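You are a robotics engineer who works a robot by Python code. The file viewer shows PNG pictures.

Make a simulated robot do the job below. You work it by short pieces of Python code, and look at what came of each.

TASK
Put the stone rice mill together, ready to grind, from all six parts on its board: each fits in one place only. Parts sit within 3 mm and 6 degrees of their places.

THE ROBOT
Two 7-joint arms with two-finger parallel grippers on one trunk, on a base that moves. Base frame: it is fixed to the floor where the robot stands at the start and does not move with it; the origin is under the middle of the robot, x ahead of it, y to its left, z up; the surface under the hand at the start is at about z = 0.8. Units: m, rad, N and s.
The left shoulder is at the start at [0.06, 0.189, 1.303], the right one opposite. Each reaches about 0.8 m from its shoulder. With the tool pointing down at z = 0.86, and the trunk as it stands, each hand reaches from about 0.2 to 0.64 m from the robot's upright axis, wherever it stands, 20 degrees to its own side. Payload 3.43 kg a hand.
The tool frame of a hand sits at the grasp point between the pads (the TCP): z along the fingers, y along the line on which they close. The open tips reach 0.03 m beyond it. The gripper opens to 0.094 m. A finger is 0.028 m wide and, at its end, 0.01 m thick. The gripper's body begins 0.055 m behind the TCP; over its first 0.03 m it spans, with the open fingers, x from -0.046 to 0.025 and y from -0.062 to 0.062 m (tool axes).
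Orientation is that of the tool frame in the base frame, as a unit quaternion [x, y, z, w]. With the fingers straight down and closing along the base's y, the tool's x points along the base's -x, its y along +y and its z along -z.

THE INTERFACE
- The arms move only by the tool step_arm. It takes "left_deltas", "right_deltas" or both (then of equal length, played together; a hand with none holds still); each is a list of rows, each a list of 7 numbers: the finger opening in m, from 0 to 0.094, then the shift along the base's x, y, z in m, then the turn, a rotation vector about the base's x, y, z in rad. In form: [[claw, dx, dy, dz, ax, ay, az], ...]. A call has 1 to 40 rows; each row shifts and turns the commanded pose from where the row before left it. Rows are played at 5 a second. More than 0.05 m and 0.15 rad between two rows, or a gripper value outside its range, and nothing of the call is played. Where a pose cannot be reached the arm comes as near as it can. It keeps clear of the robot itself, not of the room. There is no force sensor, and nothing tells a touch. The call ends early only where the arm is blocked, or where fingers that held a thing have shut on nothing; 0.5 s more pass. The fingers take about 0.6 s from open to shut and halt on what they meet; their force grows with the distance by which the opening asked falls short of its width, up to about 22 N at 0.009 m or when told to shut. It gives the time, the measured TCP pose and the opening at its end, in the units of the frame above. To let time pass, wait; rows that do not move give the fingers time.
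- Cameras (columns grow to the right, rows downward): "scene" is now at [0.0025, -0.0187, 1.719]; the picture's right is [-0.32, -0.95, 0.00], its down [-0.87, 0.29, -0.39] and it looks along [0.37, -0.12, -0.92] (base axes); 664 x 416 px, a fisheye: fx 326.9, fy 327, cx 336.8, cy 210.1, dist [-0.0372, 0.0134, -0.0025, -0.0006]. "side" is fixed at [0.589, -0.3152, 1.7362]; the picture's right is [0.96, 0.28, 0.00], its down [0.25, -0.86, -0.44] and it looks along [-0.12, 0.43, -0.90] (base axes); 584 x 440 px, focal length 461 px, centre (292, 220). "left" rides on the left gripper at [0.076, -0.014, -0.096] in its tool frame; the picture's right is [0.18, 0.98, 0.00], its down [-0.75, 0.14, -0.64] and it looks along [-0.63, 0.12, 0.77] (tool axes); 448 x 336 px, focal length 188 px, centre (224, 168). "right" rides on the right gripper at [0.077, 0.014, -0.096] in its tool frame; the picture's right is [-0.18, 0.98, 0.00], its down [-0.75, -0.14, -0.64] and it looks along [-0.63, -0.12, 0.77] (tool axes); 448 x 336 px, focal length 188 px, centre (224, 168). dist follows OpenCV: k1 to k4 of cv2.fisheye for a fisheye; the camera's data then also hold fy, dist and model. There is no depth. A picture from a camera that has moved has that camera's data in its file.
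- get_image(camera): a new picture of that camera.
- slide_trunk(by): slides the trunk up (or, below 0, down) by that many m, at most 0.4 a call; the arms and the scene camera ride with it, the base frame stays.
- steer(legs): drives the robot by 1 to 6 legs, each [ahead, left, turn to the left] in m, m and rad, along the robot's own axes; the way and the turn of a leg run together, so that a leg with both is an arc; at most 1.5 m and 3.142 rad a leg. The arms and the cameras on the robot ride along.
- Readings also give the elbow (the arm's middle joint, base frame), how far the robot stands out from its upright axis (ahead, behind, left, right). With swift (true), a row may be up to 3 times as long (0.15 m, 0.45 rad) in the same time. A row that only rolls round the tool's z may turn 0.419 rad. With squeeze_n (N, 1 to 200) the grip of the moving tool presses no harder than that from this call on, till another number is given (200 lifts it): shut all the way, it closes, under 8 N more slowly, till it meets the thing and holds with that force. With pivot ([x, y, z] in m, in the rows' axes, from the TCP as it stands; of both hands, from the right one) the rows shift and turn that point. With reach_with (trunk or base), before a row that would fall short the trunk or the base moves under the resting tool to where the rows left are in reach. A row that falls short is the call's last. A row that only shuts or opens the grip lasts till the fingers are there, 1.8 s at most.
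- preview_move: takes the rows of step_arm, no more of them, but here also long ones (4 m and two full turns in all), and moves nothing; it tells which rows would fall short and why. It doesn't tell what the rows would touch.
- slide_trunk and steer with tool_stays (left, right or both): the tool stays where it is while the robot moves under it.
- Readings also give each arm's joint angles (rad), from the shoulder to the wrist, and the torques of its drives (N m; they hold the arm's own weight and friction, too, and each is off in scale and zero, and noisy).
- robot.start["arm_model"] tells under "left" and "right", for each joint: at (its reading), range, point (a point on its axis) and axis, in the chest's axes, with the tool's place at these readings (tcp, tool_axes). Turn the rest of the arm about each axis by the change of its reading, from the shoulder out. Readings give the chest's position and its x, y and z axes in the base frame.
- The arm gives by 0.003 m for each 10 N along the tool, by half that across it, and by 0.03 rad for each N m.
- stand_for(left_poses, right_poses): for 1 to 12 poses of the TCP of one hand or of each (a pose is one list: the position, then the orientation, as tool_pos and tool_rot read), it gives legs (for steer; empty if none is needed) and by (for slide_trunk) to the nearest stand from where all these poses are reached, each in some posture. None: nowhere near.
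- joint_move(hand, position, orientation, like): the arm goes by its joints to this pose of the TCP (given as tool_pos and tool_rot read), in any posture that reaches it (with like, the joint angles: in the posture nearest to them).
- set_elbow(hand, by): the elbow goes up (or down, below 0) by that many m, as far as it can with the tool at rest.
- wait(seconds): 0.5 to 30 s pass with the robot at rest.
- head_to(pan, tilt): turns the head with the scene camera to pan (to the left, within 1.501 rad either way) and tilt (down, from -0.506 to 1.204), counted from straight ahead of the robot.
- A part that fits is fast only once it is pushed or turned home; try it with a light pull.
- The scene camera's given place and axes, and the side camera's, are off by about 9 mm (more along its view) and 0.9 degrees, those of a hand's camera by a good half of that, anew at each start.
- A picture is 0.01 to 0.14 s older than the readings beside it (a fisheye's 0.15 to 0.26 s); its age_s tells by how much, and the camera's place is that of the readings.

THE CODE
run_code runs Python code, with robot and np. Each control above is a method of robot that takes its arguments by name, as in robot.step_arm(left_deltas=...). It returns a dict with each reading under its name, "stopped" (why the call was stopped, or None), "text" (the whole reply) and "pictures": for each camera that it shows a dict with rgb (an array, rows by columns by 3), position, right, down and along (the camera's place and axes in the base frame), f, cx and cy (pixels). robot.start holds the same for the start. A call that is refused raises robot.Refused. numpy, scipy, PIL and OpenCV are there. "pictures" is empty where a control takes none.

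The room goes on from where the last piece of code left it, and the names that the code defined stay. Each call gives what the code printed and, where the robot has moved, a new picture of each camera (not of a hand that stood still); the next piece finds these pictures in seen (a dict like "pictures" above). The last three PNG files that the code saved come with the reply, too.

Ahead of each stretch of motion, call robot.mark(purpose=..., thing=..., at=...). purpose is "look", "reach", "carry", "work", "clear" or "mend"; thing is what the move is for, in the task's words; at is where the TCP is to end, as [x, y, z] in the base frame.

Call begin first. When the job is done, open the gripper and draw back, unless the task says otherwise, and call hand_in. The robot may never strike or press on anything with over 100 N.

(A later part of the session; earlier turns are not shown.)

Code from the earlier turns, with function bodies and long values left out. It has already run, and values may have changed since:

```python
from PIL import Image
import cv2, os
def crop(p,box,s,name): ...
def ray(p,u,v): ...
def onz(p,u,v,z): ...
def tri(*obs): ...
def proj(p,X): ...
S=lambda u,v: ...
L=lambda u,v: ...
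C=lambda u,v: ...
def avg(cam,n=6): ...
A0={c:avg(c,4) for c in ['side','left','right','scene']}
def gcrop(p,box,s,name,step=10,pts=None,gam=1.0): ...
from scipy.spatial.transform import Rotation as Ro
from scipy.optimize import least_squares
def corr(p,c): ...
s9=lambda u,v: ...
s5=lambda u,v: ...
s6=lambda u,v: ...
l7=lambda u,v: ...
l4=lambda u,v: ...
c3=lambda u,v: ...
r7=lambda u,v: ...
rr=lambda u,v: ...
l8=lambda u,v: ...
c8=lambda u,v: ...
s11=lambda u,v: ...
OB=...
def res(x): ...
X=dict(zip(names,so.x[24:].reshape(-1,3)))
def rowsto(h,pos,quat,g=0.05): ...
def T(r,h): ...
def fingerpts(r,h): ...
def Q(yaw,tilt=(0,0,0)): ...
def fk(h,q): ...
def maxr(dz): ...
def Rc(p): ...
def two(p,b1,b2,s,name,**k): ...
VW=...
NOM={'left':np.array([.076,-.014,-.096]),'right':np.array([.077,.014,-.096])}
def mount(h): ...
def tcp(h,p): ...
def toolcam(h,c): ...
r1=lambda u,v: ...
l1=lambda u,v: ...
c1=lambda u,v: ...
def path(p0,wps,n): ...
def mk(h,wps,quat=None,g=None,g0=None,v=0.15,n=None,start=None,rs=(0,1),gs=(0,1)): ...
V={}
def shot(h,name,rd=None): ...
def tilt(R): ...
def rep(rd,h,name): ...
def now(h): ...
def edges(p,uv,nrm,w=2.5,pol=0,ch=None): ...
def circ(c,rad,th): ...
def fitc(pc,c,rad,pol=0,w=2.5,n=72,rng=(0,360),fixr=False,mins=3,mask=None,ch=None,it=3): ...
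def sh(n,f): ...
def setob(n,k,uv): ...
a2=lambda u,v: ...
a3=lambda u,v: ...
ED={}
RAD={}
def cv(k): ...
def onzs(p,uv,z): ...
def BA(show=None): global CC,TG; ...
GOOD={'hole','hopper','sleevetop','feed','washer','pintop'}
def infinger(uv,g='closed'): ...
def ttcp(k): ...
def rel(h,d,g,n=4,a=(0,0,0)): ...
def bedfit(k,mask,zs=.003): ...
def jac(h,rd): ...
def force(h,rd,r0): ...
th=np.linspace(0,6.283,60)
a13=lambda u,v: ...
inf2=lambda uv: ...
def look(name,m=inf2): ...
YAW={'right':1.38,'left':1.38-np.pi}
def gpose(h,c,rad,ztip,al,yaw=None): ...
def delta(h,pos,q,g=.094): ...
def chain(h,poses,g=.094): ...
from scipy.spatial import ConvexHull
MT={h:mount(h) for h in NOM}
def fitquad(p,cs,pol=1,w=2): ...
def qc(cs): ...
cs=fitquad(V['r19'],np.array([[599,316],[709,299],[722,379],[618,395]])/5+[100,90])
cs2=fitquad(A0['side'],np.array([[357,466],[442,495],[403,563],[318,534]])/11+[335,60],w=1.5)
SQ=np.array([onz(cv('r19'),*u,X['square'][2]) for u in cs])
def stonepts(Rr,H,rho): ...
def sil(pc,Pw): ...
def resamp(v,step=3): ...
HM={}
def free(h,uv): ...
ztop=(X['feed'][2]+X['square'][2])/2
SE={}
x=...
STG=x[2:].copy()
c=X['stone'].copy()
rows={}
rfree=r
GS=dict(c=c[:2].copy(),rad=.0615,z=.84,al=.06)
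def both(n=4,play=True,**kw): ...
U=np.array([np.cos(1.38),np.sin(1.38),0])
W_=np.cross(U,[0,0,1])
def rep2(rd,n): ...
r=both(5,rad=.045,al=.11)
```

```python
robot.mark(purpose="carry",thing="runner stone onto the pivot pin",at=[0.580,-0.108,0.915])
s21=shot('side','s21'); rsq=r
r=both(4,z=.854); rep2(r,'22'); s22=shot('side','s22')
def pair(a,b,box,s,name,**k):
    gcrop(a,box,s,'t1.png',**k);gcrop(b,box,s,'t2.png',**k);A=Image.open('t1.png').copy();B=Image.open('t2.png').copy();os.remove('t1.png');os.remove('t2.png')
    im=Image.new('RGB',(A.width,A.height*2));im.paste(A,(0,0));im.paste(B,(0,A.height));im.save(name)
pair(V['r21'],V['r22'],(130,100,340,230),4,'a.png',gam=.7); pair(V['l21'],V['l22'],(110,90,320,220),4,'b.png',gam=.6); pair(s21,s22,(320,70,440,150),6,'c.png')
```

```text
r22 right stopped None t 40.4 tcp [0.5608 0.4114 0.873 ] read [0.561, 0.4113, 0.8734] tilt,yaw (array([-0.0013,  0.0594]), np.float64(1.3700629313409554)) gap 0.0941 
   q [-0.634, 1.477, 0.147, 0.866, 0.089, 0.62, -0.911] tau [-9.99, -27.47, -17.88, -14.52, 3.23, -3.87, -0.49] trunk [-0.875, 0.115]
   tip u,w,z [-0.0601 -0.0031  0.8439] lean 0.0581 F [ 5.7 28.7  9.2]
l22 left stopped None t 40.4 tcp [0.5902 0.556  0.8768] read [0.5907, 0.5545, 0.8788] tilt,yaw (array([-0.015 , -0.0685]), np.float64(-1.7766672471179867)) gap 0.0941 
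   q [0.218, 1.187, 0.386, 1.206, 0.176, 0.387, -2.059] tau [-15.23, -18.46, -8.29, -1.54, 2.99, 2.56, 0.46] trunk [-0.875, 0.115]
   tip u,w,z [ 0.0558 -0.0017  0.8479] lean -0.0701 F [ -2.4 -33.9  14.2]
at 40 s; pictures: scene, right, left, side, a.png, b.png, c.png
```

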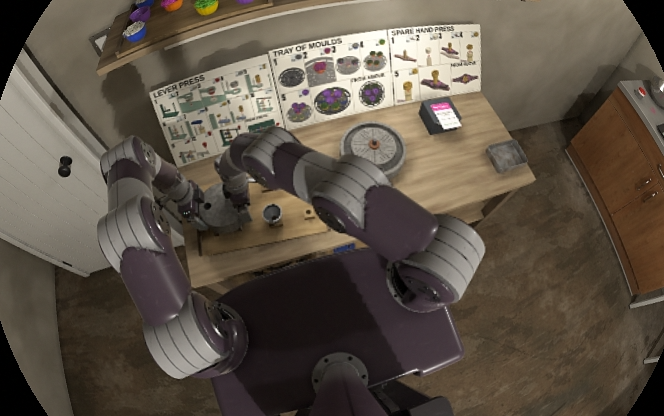

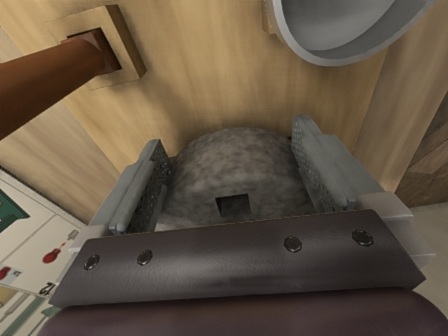

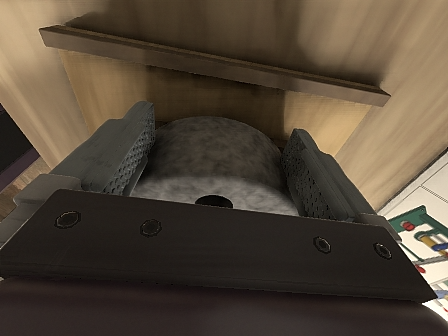

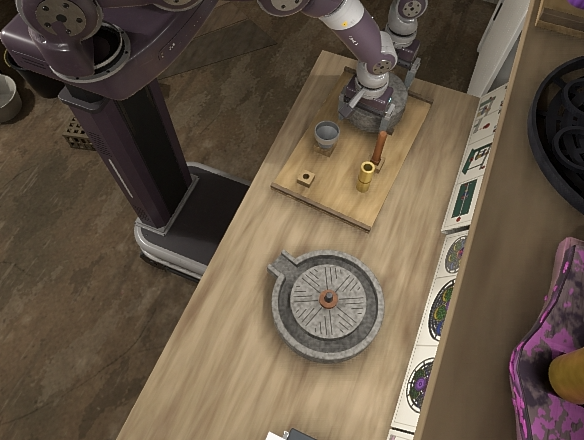

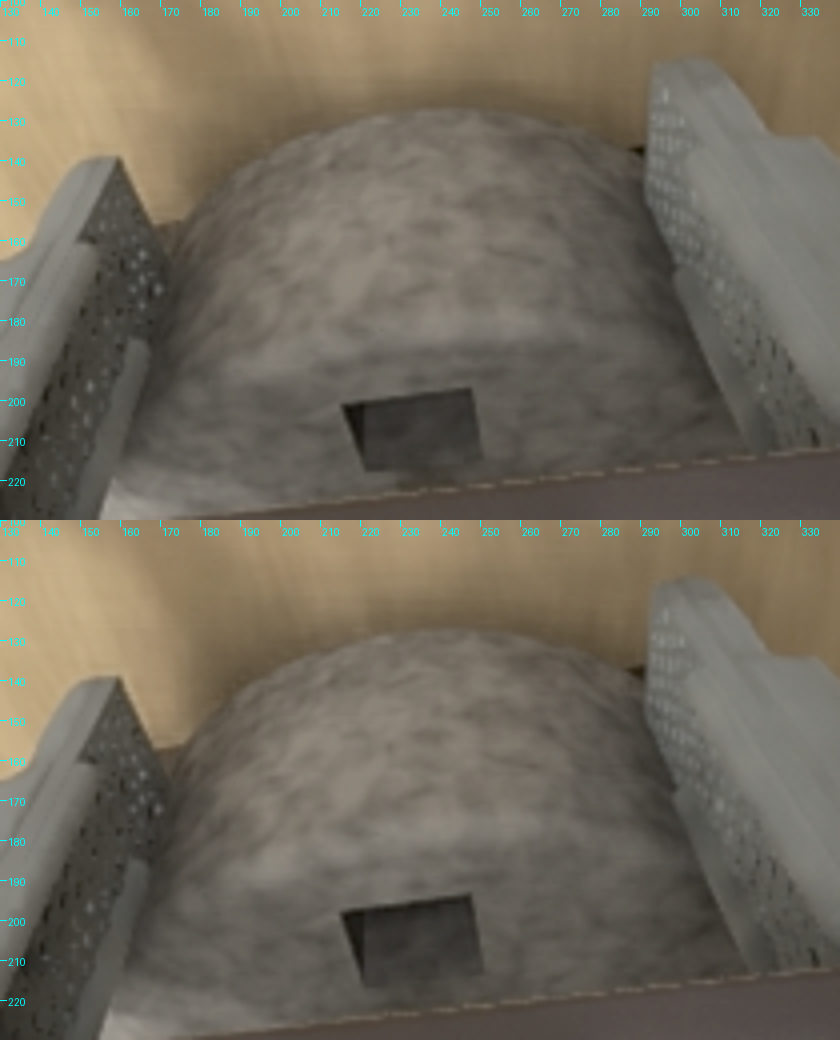

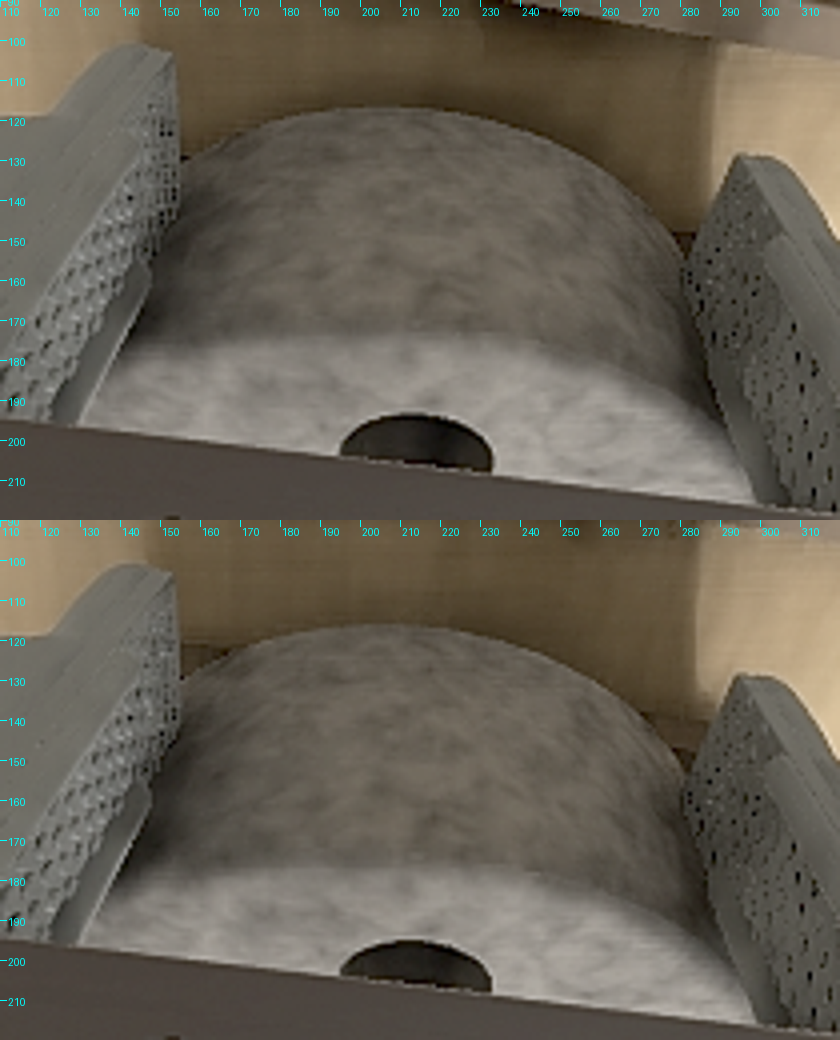

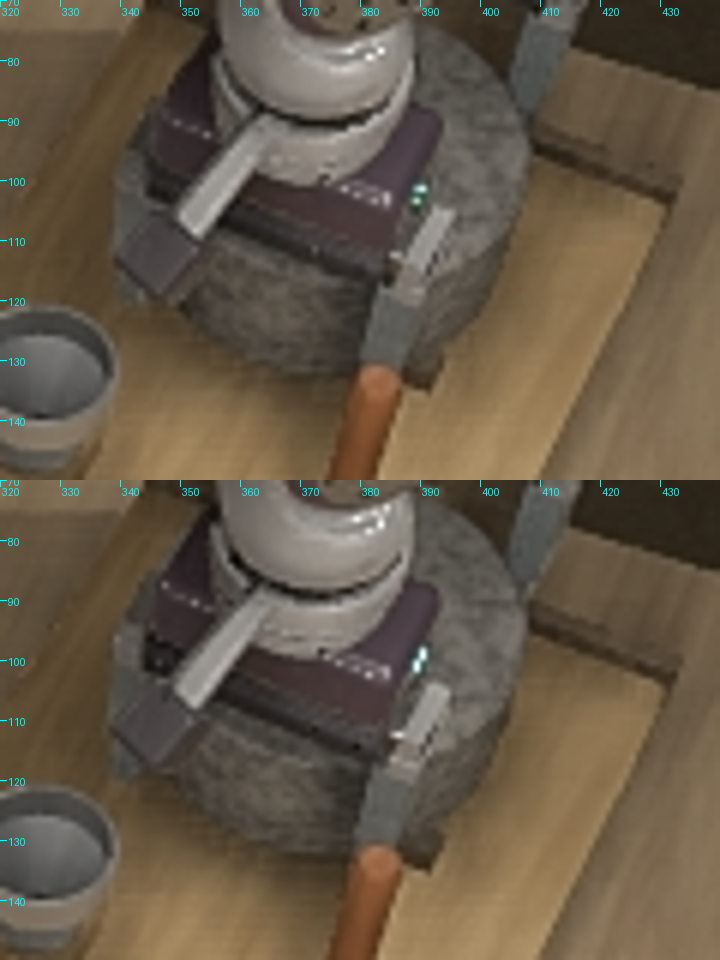

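```python
GS['roll']=0.; GS['pitch']=0.
def gp(h,G):
    p,q=gpose(h,G['c'],G['rad'],G['z']+(G['roll'] if h=='right' else -G['roll'])/2,G['al'])
    Rr=Ro.from_rotvec(U*G['pitch']); o=np.r_[G['c'],G['z']]
    return o+Rr.apply(p-o),(Rr*Ro.from_quat(q)).as_quat()
def both(n=4,play=True,**kw):
    new=dict(GS,**kw); rows={}
    for h in YAW:
        p0,q0=gp(h,GS); p1,q1=gp(h,new)
        rows[h+'_deltas']=rel(h,p1-p0,.094,n,(Ro.from_quat(q1)*Ro.from_quat(q0).inv()).as_rotvec())
    if not play: return robot.preview_move(**rows)['text']
    rd=robot.step_arm(**rows); GS.update(new); print(rd['text'].split('time_s')[0]); return rd
r=both(3,z=.858,rad=.041,al=.125,roll=.003); rep2(r,'23')
if r['stopped'] is None:
    r=robot.steer(legs=[[0,-0.006,0]]); rep2(r,'24'); print(r['robot x, y, heading'])
    pair(V['r23'],V['r24'],(130,100,340,230),4,'a.png',gam=.7); pair(V['l23'],V['l24'],(110,90,320,220),4,'b.png',gam=.6)
```

```text
r23 right stopped None t 41.5 tcp [0.5616 0.4111 0.8779] read [0.5607, 0.4109, 0.8776] tilt,yaw (array([-0.0021,  0.0592]), np.float64(1.3650146263634815)) gap 0.0941 
   q [-0.632, 1.459, 0.152, 0.881, 0.091, 0.62, -0.906] tau [-14.11, -30.14, -21.36, -18.39, 4.32, -5.21, -0.44] trunk [-0.875, 0.115]
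   tip u,w,z [-0.0602 -0.0023  0.8487] lean 0.0578 F [ 8.  39.8  9.2]
l23 left stopped None t 41.5 tcp [0.591  0.5545 0.8821] read [0.5916, 0.5544, 0.8824] tilt,yaw (array([-0.018 , -0.0757]), np.float64(-1.7812025395485804)) gap 0.0941 
   q [0.22, 1.178, 0.387, 1.211, 0.188, 0.394, -2.079] tau [-19.73, -15.94, -6.78, -0.5, 4.14, 3.7, 0.58] trunk [-0.875, 0.115]
   tip u,w,z [ 0.0542 -0.0008  0.8532] lean -0.0777 F [ -3.7 -45.7  12.1]
r24 right stopped None t 42.1 tcp [0.5618 0.4044 0.878 ] read [0.5603, 0.4034, 0.8782] tilt,yaw (array([-0.0022,  0.0589]), np.float64(1.3632346383476526)) gap 0.0941 
   q [-0.632, 1.459, 0.15, 0.88, 0.089, 0.621, -0.906] tau [-13.89, -29.86, -21.27, -18.11, 4.42, -5.25, -0.4] trunk [-0.875, 0.115]
   tip u,w,z [-0.0667 -0.0008  0.8488] lean 0.0574 F [ 8.4 39.7  8.7]
l24 left stopped None t 42.1 tcp [0.5912 0.5477 0.8804] read [0.5898, 0.5473, 0.8826] tilt,yaw (array([-0.0184, -0.0754]), np.float64(-1.7812484751442008)) gap 0.0941 
   q [0.22, 1.178, 0.387, 1.211, 0.188, 0.394, -2.077] tau [-18.85, -15.84, -6.92, -0.71, 4.15, 3.76, 0.55] trunk [-0.875, 0.115]
   tip u,w,z [0.0476 0.0007 0.8516] lean -0.0775 F [ -4.5 -44.2  12.7]
[0.0759, 0.3276, -0.102]
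at 43 s; pictures: scene, right, left, side, a.png, b.png
```

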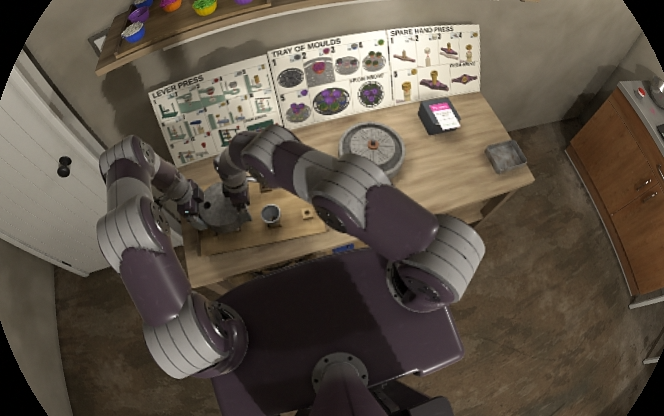

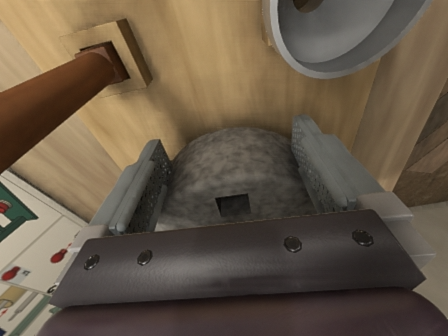

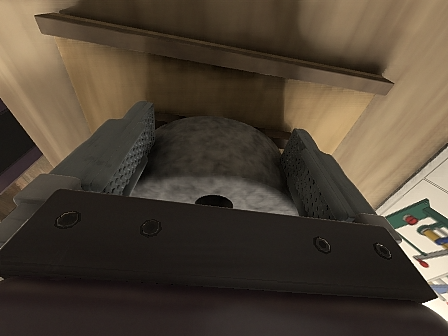

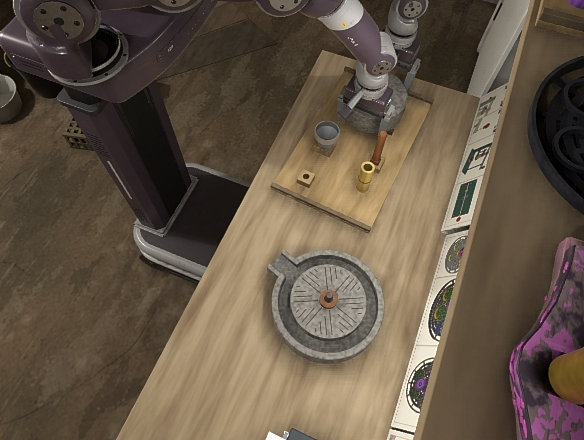

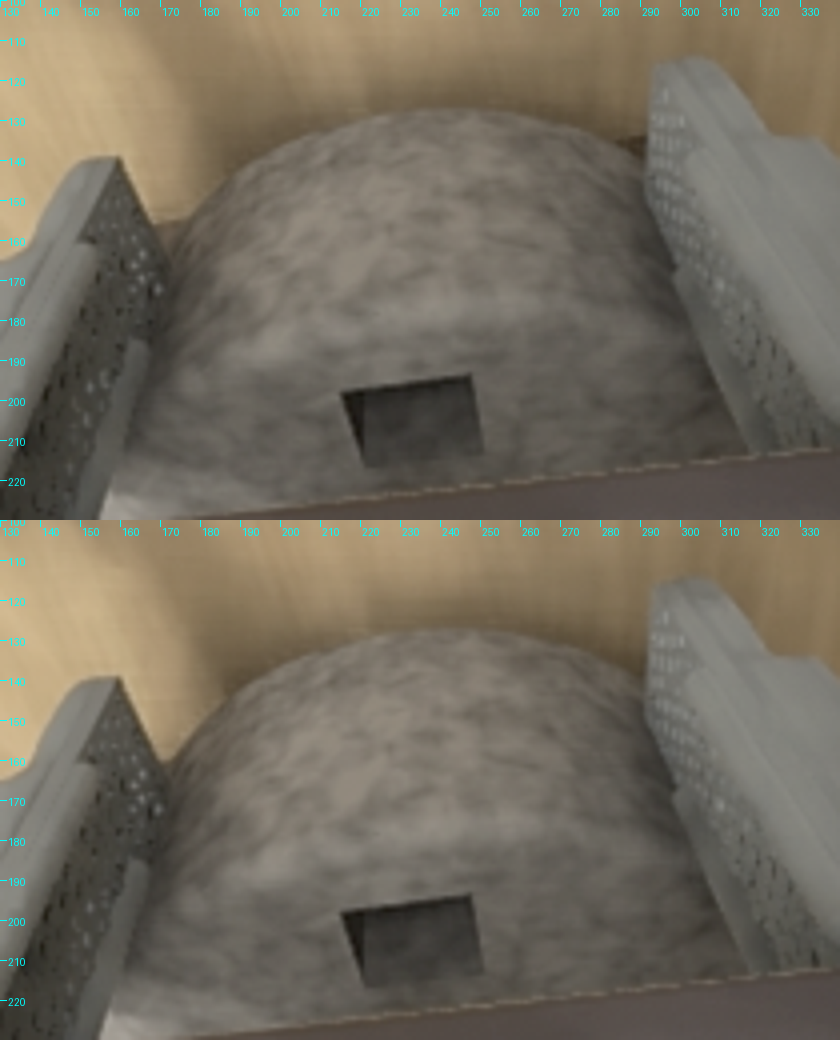

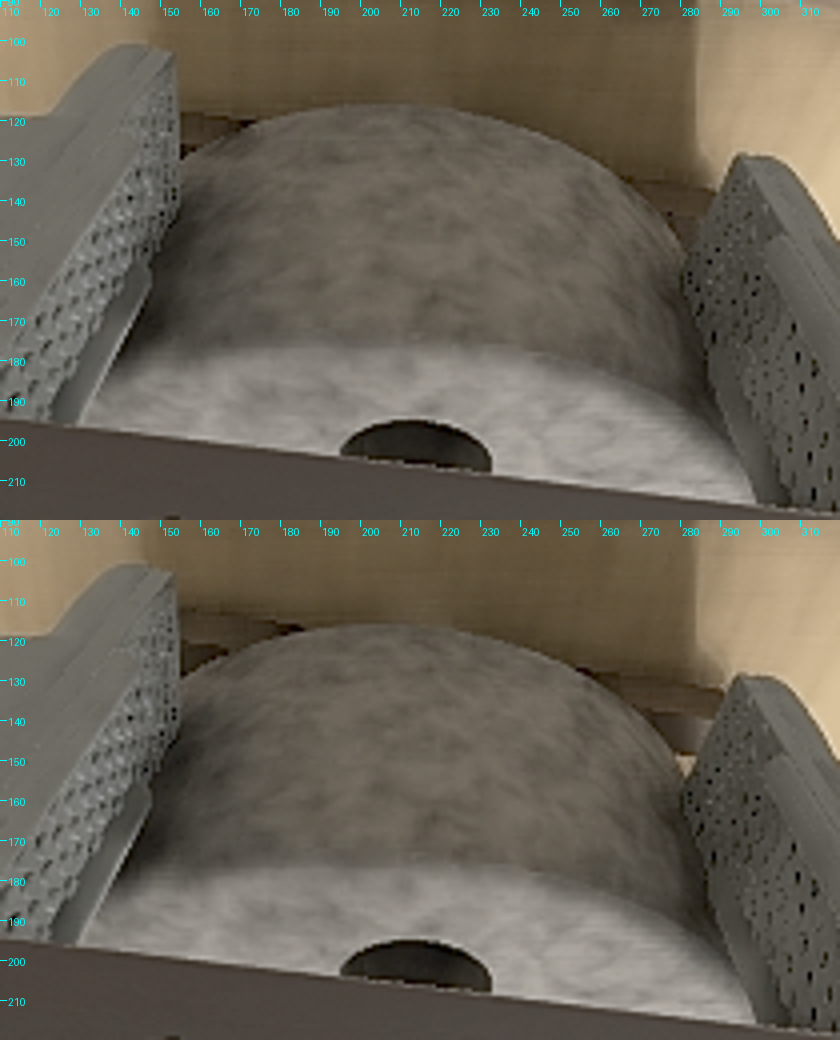

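```python
GS['c']=GS['c']+[-.0006,-.006]
print(both(10,play=False,z=.978,roll=.006))
r=both(10,z=.978,roll=.006); rep2(r,'25')
pair(V['r24'],V['r25'],(130,100,340,230),4,'a.png',gam=.7); pair(V['l24'],V['l25'],(110,90,320,220),4,'b.png',gam=.6)
```

```text
every row is in reach

r25 right stopped stopped in row 5 (right hand): the arm was blocked; the commanded pose is now the measured one t 44.2 tcp [0.559  0.4049 0.9198] read [0.5584, 0.4056, 0.9195] tilt,yaw (array([-0.0039,  0.0478]), np.float64(1.3581830599815032)) gap 0.094 
   q [-0.639, 1.332, 0.173, 0.972, 0.07, 0.642, -0.876] tau [0.13, -13.91, -6.96, -4.2, -0.35, -0.05, 0.16] trunk [-0.875, 0.115]
   tip u,w,z [-0.0611 -0.004   0.8905] lean 0.0462 F [ 0.2 -1.1  0.3]
l25 left stopped stopped in row 5 (right hand): the arm was blocked; the commanded pose is now the measured one t 44.2 tcp [0.5881 0.5473 0.9212] read [0.5889, 0.5485, 0.9224] tilt,yaw (array([-0.0181, -0.064 ]), np.float64(-1.787169815854868)) gap 0.094 
   q [0.215, 1.056, 0.4, 1.293, 0.154, 0.417, -2.046] tau [-1.94, -15.06, -8.5, -3.14, -0.27, 0.08, 0.28] trunk [-0.875, 0.115]
   tip u,w,z [ 0.053  -0.003   0.8922] lean -0.0663 F [0.1 0.1 1. ]
at 44 s; pictures: scene, right, left, side, a.png, b.png
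```

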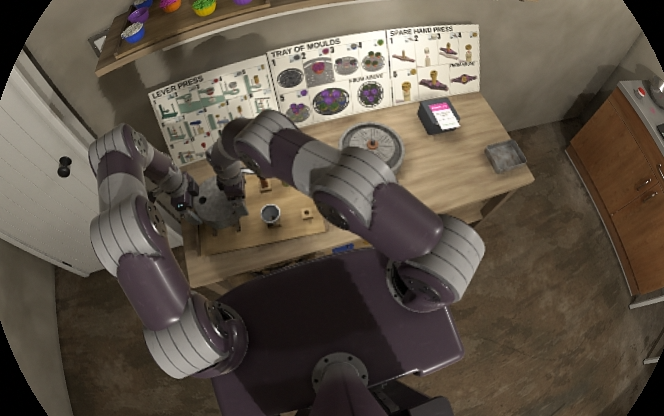

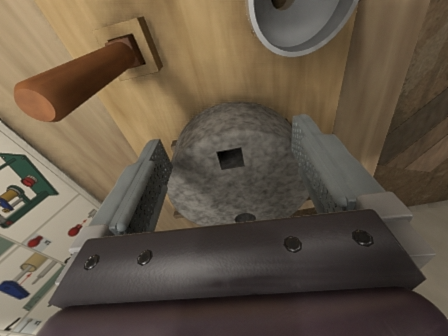

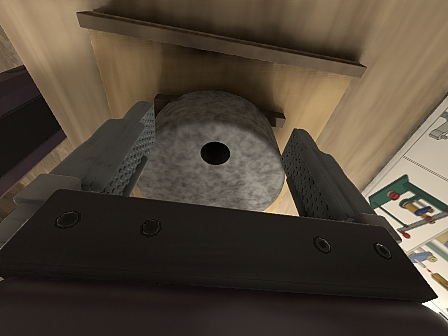

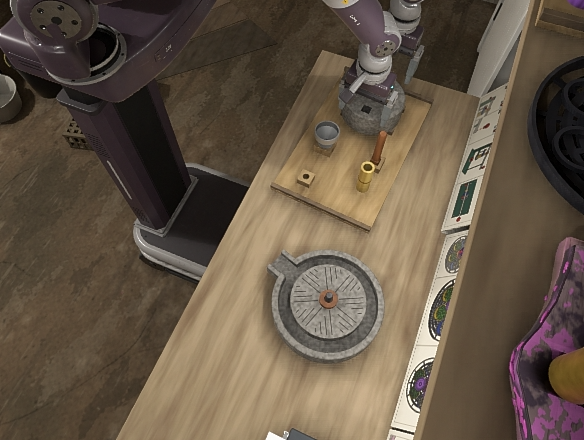

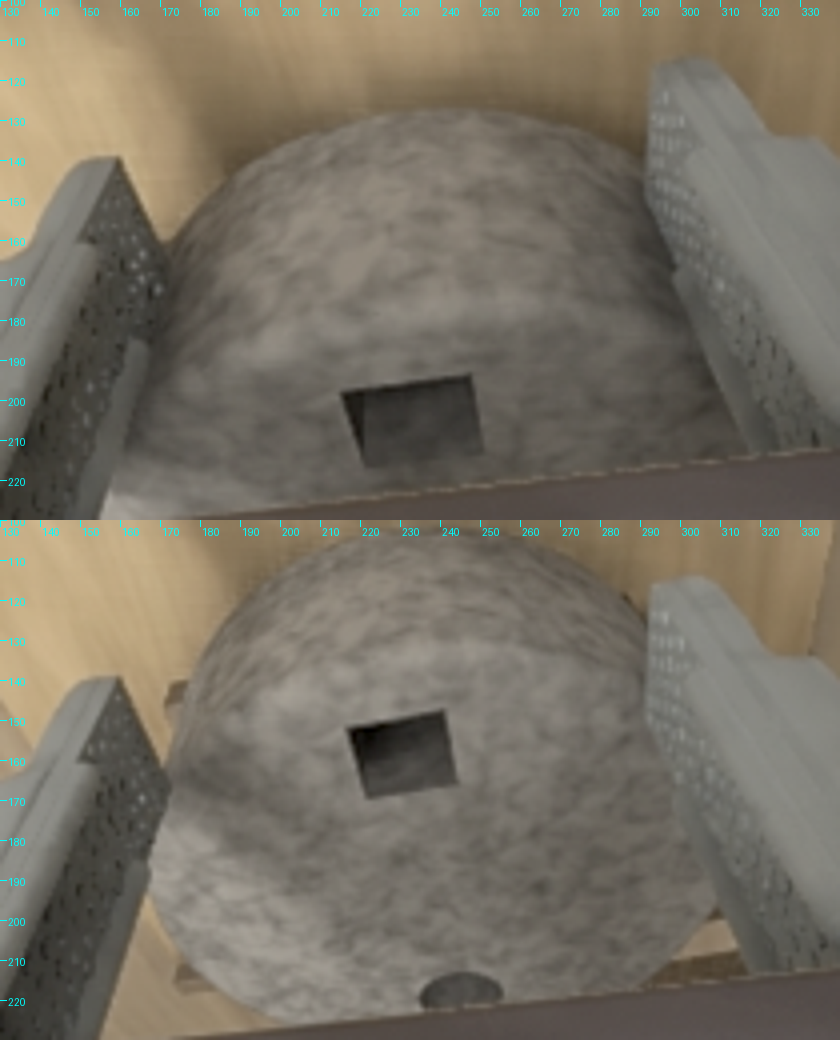

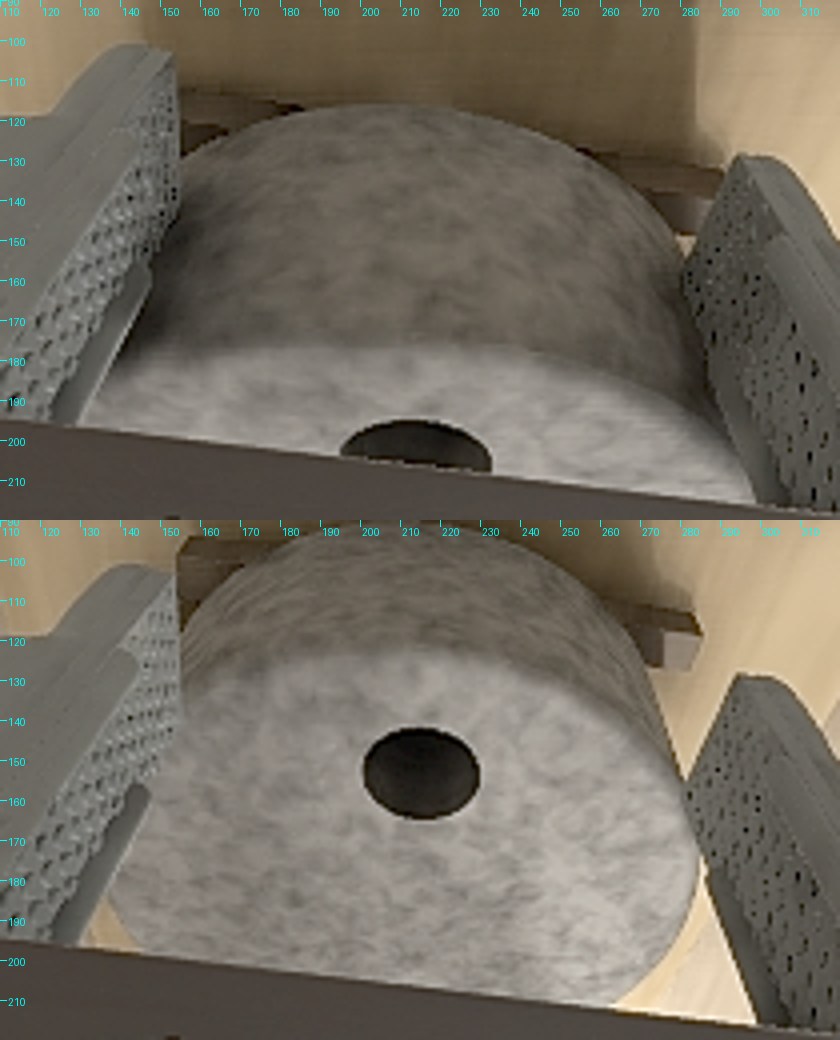

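```python
print(r['text'])
VW['r25']=('right',V['r25']); VW['l25']=('left',V['l25']); s25=shot('side','s25'); VW['s25']=('side',s25)
ST0=X['stone'].copy(); SQl=SQ-ST0; SQl[:,2]=0; FDl=X['feed']-ST0; FDl[2]=0
cs=fitquad(V['r25'],np.array([[347,729],[445,710],[457,785],[367,799]])/4+[130,100-130]); sq=np.array([onz(cv('r25'),*u,ztop) for u in cs]); print(sq.mean(0),[round(np.arctan2(*(sq[i]-sq[i-1])[[1,0]])%(np.pi/2),3) for i in range(4)])
f=fitc(cv('l25'),onz(cv('l25'),215.3,153.3,ztop),.0124,1); sh('feed',f)
x=np.r_[(sq.mean(0)-SQl.mean(0)+f['c']-FDl)/2]; SP=stonepts(*STG); SE={}
for it in range(2):
    for k in('s25','r25','l25'):
        pc=cv(k); uv,n=resamp(sil(pc,SP+x)[0]); q=dict(pc); q['rgb']=np.log(pc['rgb']+8.)*100
        e0,st0=edges(q,uv,n,2.5,1,[1,0,-1]); e,st=edges(pc,uv,n,2,0); SE[k]=e[(st0>3)&(st>7)&free(VW[k][0],uv)]
    so=least_squares(lambda x:np.concatenate([(e@sil(cv(k),SP+x)[1][:,:2].T+sil(cv(k),SP+x)[1][:,2]).max(1) for k,e in SE.items()]),x,loss='cauchy',f_scale=.3,x_scale=.001,diff_step=1e-5); print(x,so.x,np.median(abs(so.fun))); x=so.x
ST1=x.copy()
pair(A0['side'],s25,(260,55,450,235),3,'a.png')
pc=cv('r25'); gcrop(pc,(0,0,400,240),3,'b.png',pts=np.vstack([resamp(sil(pc,SP+x)[0])[0],proj(pc,circ(X['hopper'],.0262,th)),proj(pc,circ(X['handletop'],.008,th))]))
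for k in('r25','l25','s25'): VW.pop(k)
```

```text
time_s: 44.2
left_tool_pos: [0.5889, 0.5485, 0.9224]
left_tool_rot: [0.78, 0.625, -0.027, 0.02]
left_finger_gap: 0.094
left_joint angles: [0.215, 1.056, 0.4, 1.293, 0.154, 0.417, -2.046]
left_joint torques: [-1.94, -15.06, -8.5, -3.14, -0.27, 0.08, 0.28]
left_elbow: [0.4545, 0.545, 1.3671]
right_tool_pos: [0.5584, 0.4056, 0.9195]
right_tool_rot: [-0.628, 0.777, 0.02, 0.013]
right_finger_gap: 0.094
right_joint angles: [-0.639, 1.332, 0.173, 0.972, 0.07, 0.642, -0.876]
right_joint torques: [0.13, -13.91, -6.96, -4.2, -0.35, -0.05, 0.16]
right_elbow: [0.3897, 0.2965, 1.3209]
left joints allow a turn about the tool's z of: [0.873, -5.061]
right joints allow a turn about the tool's z of: [3.84, -2.094]
trunk travel left (down, up): [-0.875, 0.115]
robot x, y, heading: [0.0759, 0.3278, -0.102]
stands out: [0.55, 0.23, 0.381, 0.279]
chest position: [0.082, 0.3299, 1.3033]
chest axes: [[0.995, -0.0994, -0.002], [0.0994, 0.9951, -0.0011], [0.0021, 0.0009, 1.0]]
head pan, tilt: [-0.323, 1.171]
stopped in row 5 (right hand): the arm was blocked; the commanded pose is now the measured one
[0.5631 0.4262 0.8836] [np.float64(1.369), np.float64(1.394), np.float64(1.379), np.float64(1.378)]
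feed [0.58   0.5212 0.8836] r 0.01235 uv [215.35 154.05] n 72 rms 0.00013
[0.5722 0.4769 0.8836] [0.5714 0.4766 0.8826] 0.26673249574350066
[0.5714 0.4766 0.8826] [0.5715 0.4765 0.8824] 0.28779456090394717
at 44 s; pictures: a.png, b.png
```

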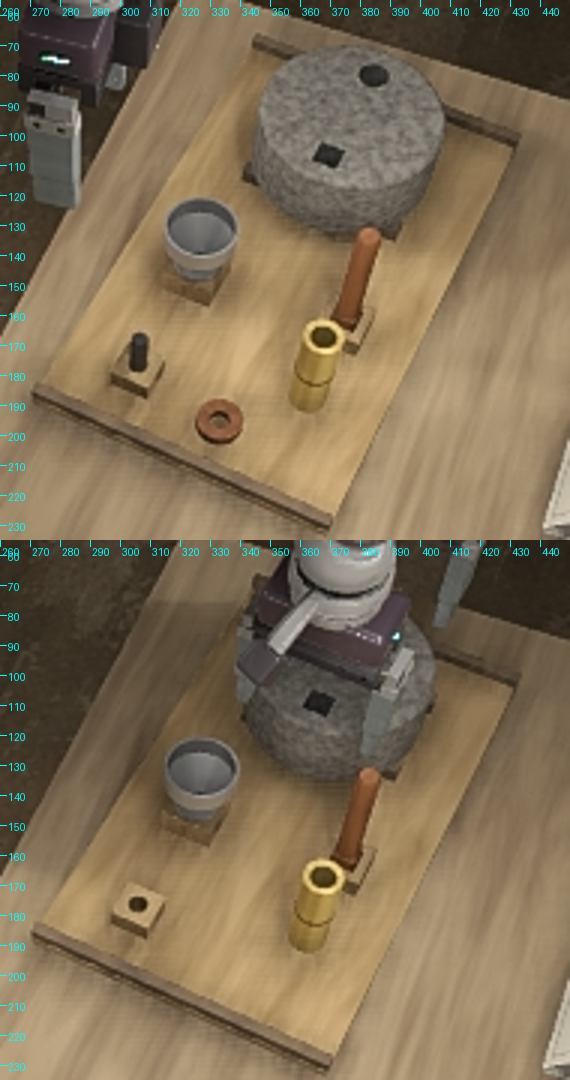

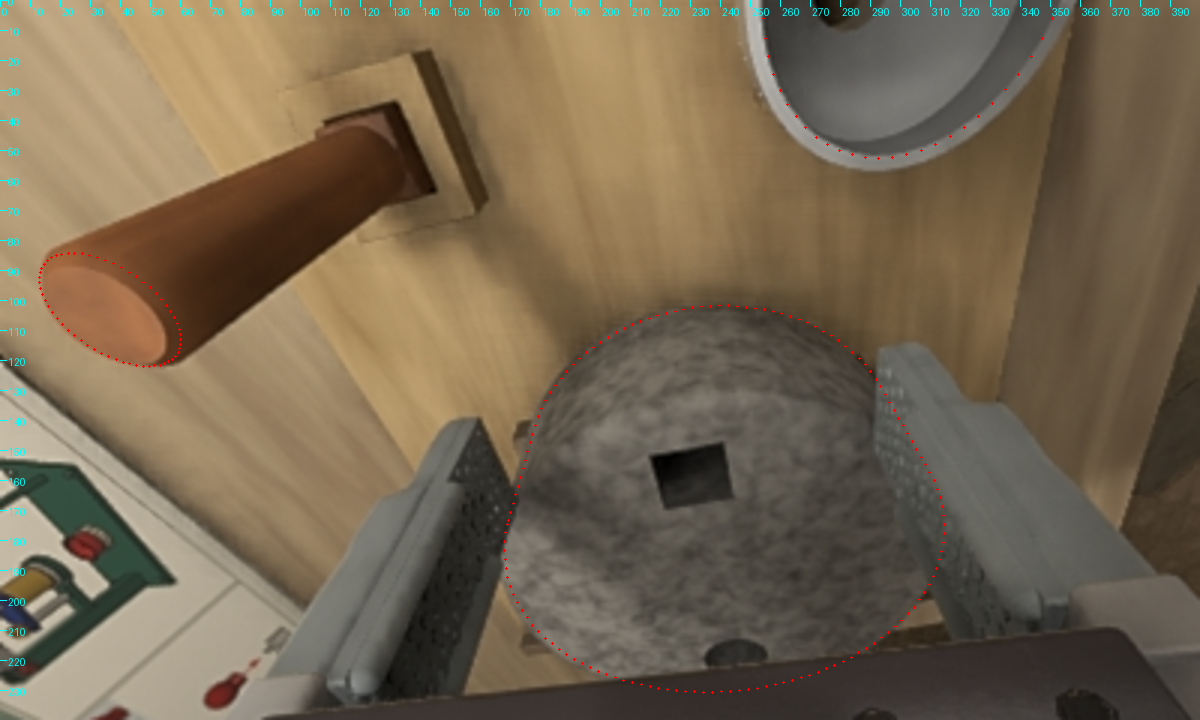

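```python
c=np.array([.572,.4767,.8836])
robot.mark(purpose="mend",thing="runner stone: take hold again from a square stand",at=list(map(float,gpose('right',c,.0577,.838,.06)[0])))
r=robot.steer(legs=[[-0.0607,0.1447,0]],tool_stays='both'); GS=dict(c=c[:2].copy(),rad=.0635,z=.880,al=.06,roll=0.,pitch=0.); rep2(r,'26'); print(r['robot x, y, heading'],r['text'][-200:])
```

```text
r26 right stopped None t 47.8 tcp [0.5593 0.4046 0.9195] read [0.5581, 0.405, 0.9184] tilt,yaw (array([-0.0044,  0.0564]), np.float64(1.3613240095584243)) gap 0.094 
   q [-0.321, 1.267, 0.229, 1.038, 0.099, 0.597, -1.223] tau [-0.61, -13.66, -7.02, -3.89, -0.24, 0.01, 0.1] trunk [-0.875, 0.115]
   tip u,w,z [-0.0575  0.001   0.8903] lean 0.0546 F [-0.7  0.1  0.1]
l26 left stopped None t 47.8 tcp [0.5888 0.5464 0.9201] read [0.5892, 0.5486, 0.922] tilt,yaw (array([-0.0172, -0.0753]), np.float64(-1.7854739008046734)) gap 0.094 
   q [-0.101, 1.223, 0.269, 1.065, 0.136, 0.588, -1.698] tau [-1.84, -16.95, -8.96, -3.87, 0.0, 0.04, 0.07] trunk [-0.875, 0.115]
   tip u,w,z [0.0554 0.0029 0.8913] lean -0.0772 F [ 0.2 -0.4  3.9]
[0.0352, 0.4787, -0.102] ands out: [0.61, 0.264, 0.262, 0.27]
chest position: [0.0351, 0.4786, 1.3027]
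chest axes: [[0.9949, -0.1009, -0.0023], [0.1009, 0.9949, -0.0012], [0.0024, 0.0009, 1.0]]
head pan, tilt: [-0.323, 1.171]
at 48 s; pictures: scene, side
```

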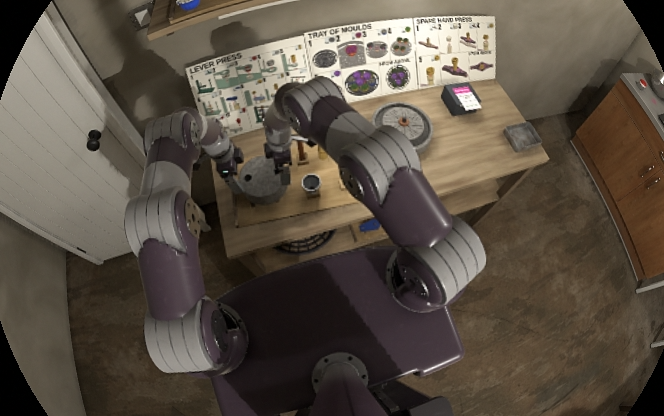

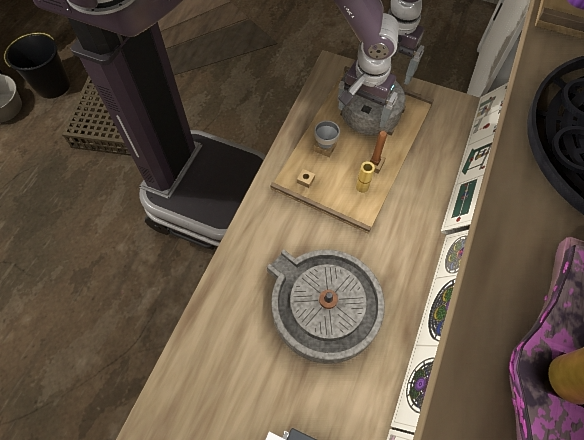

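```python
GS=dict(c=c[:2].copy(),rad=.0625,z=.885,al=.06,roll=0.,pitch=0.)
rows={}
for h in YAW:
    t1,R1=tcp(h,V[h[0]+'26']); t2,R2=T(r,h); t=(t1+t2)/2; R=Ro.from_matrix([R1,R2]).mean().as_matrix()
    pos,q=gp(h,GS); rows[h+'_deltas']=mk(h,[pos],q,g=.094,n=2,start=(t,R,.094))
r=robot.step_arm(**rows)
r=robot.slide_trunk(by=-0.048); GS['z']-=.048; rfree=r; rep2(r,'27')
```

```text
r27 right stopped None t 50.5 tcp [0.5563 0.3993 0.8671] read [0.5564, 0.399, 0.8654] tilt,yaw (array([0.0112, 0.0564]), np.float64(1.379513825779632)) gap 0.094 
   q [-0.316, 1.267, 0.248, 1.044, 0.099, 0.559, -1.248] tau [-0.66, -13.48, -7.45, -3.63, -0.26, 0.05, 0.08] trunk [-0.827, 0.163]
   tip u,w,z [-0.0632 -0.0007  0.8379] lean 0.0575 F [0. 0. 0.]
l27 left stopped None t 50.5 tcp [0.5852 0.5535 0.8658] read [0.5872, 0.552, 0.8667] tilt,yaw (array([-0.0115, -0.0616]), np.float64(-1.760399245679222)) gap 0.094 
   q [-0.094, 1.23, 0.29, 1.058, 0.113, 0.562, -1.66] tau [-2.14, -15.96, -9.13, -3.85, -0.14, 0.13, 0.16] trunk [-0.827, 0.163]
   tip u,w,z [ 0.0621 -0.0016  0.8368] lean -0.0627 F [0. 0. 0.]
at 50 s; pictures: scene, right, left, side
```

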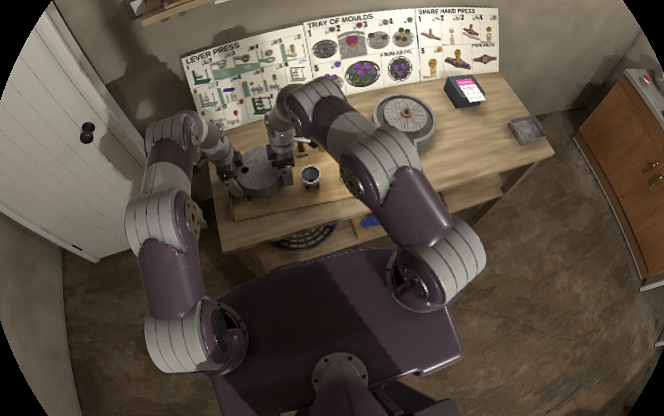

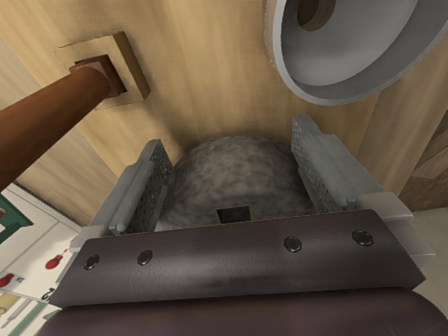

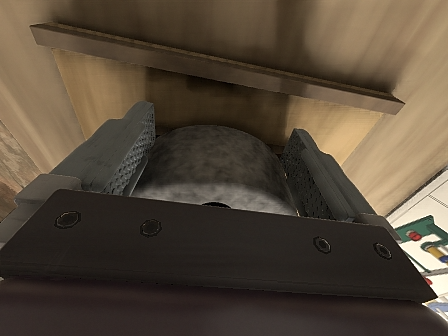

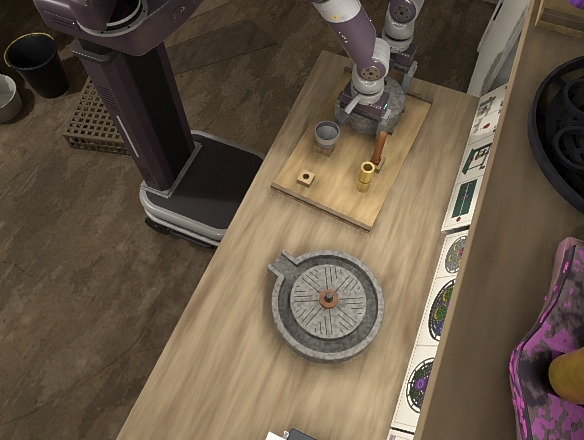

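```python
def seq(*steps):
    G=dict(GS); rows={h+'_deltas':[] for h in YAW}
    for n,kw in steps:
        new=dict(G,**kw)
        for h in YAW:
            p0,q0=gp(h,G); p1,q1=gp(h,new); rows[h+'_deltas']+=rel(h,p1-p0,.094,n,(Ro.from_quat(q1)*Ro.from_quat(q0).inv()).as_rotvec())
        G=new
    rd=robot.step_arm(**rows); GS.update(G); return rd
r=seq((1,dict(z=.841,rad=.059,c=GS['c']+W_[:2]*.001)),(4,dict(rad=.0437,al=.113))); rep2(r,'28')
if r['stopped'] is None:
    robot.mark(purpose="carry",thing="runner stone onto the pivot pin",at=[0.580,-0.108,0.915])
    r=seq((5,dict(z=.854,roll=.002)),(7,{})); rep2(r,'29')
    pair(V['r28'],V['r29'],(130,100,340,230),4,'a.png',gam=.7); pair(V['l28'],V['l29'],(110,90,320,220),4,'b.png',gam=.6)
```

```text
r28 right stopped None t 51.8 tcp [0.5586 0.4046 0.8683] read [0.5586, 0.4053, 0.8697] tilt,yaw (array([0.0118, 0.075 ]), np.float64(1.3783958297680585)) gap 0.0939 
   q [-0.318, 1.265, 0.246, 1.038, 0.129, 0.565, -1.271] tau [-14.99, -17.24, -11.51, -10.09, 4.82, -2.22, 0.08] trunk [-0.827, 0.163]
   tip u,w,z [-0.0571 -0.0005  0.8394] lean 0.0759 F [ 7.7 36.6 -4.5]
l28 left stopped None t 51.8 tcp [0.5852 0.5488 0.8707] read [0.588, 0.5491, 0.8714] tilt,yaw (array([-0.0177, -0.0725]), np.float64(-1.760232626671233)) gap 0.0941 
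   q [-0.099, 1.227, 0.286, 1.056, 0.136, 0.576, -1.676] tau [-23.99, -16.41, -9.74, -4.46, 5.62, 0.74, 0.25] trunk [-0.827, 0.163]
   tip u,w,z [ 0.0571 -0.0018  0.8418] lean -0.0745 F [ -7.1 -46.8  -1. ]
r29 right stopped None t 54.2 tcp [0.5566 0.4049 0.874 ] read [0.5556, 0.4045, 0.8739] tilt,yaw (array([0.0038, 0.0634]), np.float64(1.3709756495655672)) gap 0.0939 
   q [-0.325, 1.236, 0.255, 1.068, 0.112, 0.567, -1.243] tau [-14.72, -24.66, -16.4, -13.4, 4.59, -2.67, -0.27] trunk [-0.827, 0.163]
   tip u,w,z [-0.0576 -0.0026  0.8449] lean 0.063 F [ 8.9 35.9  9.2]
l29 left stopped None t 54.2 tcp [0.5843 0.5481 0.8752] read [0.5841, 0.5478, 0.8771] tilt,yaw (array([-0.0255, -0.0636]), np.float64(-1.766458506003494)) gap 0.0941 
   q [-0.105, 1.194, 0.297, 1.086, 0.122, 0.574, -1.665] tau [-21.71, -22.94, -14.5, -7.02, 5.73, 0.39, 0.28] trunk [-0.827, 0.163]
   tip u,w,z [ 0.0564 -0.0029  0.8463] lean -0.0673 F [ -5.8 -44.1  11.8]
at 54 s; pictures: scene, right, left, side, a.png, b.png
```

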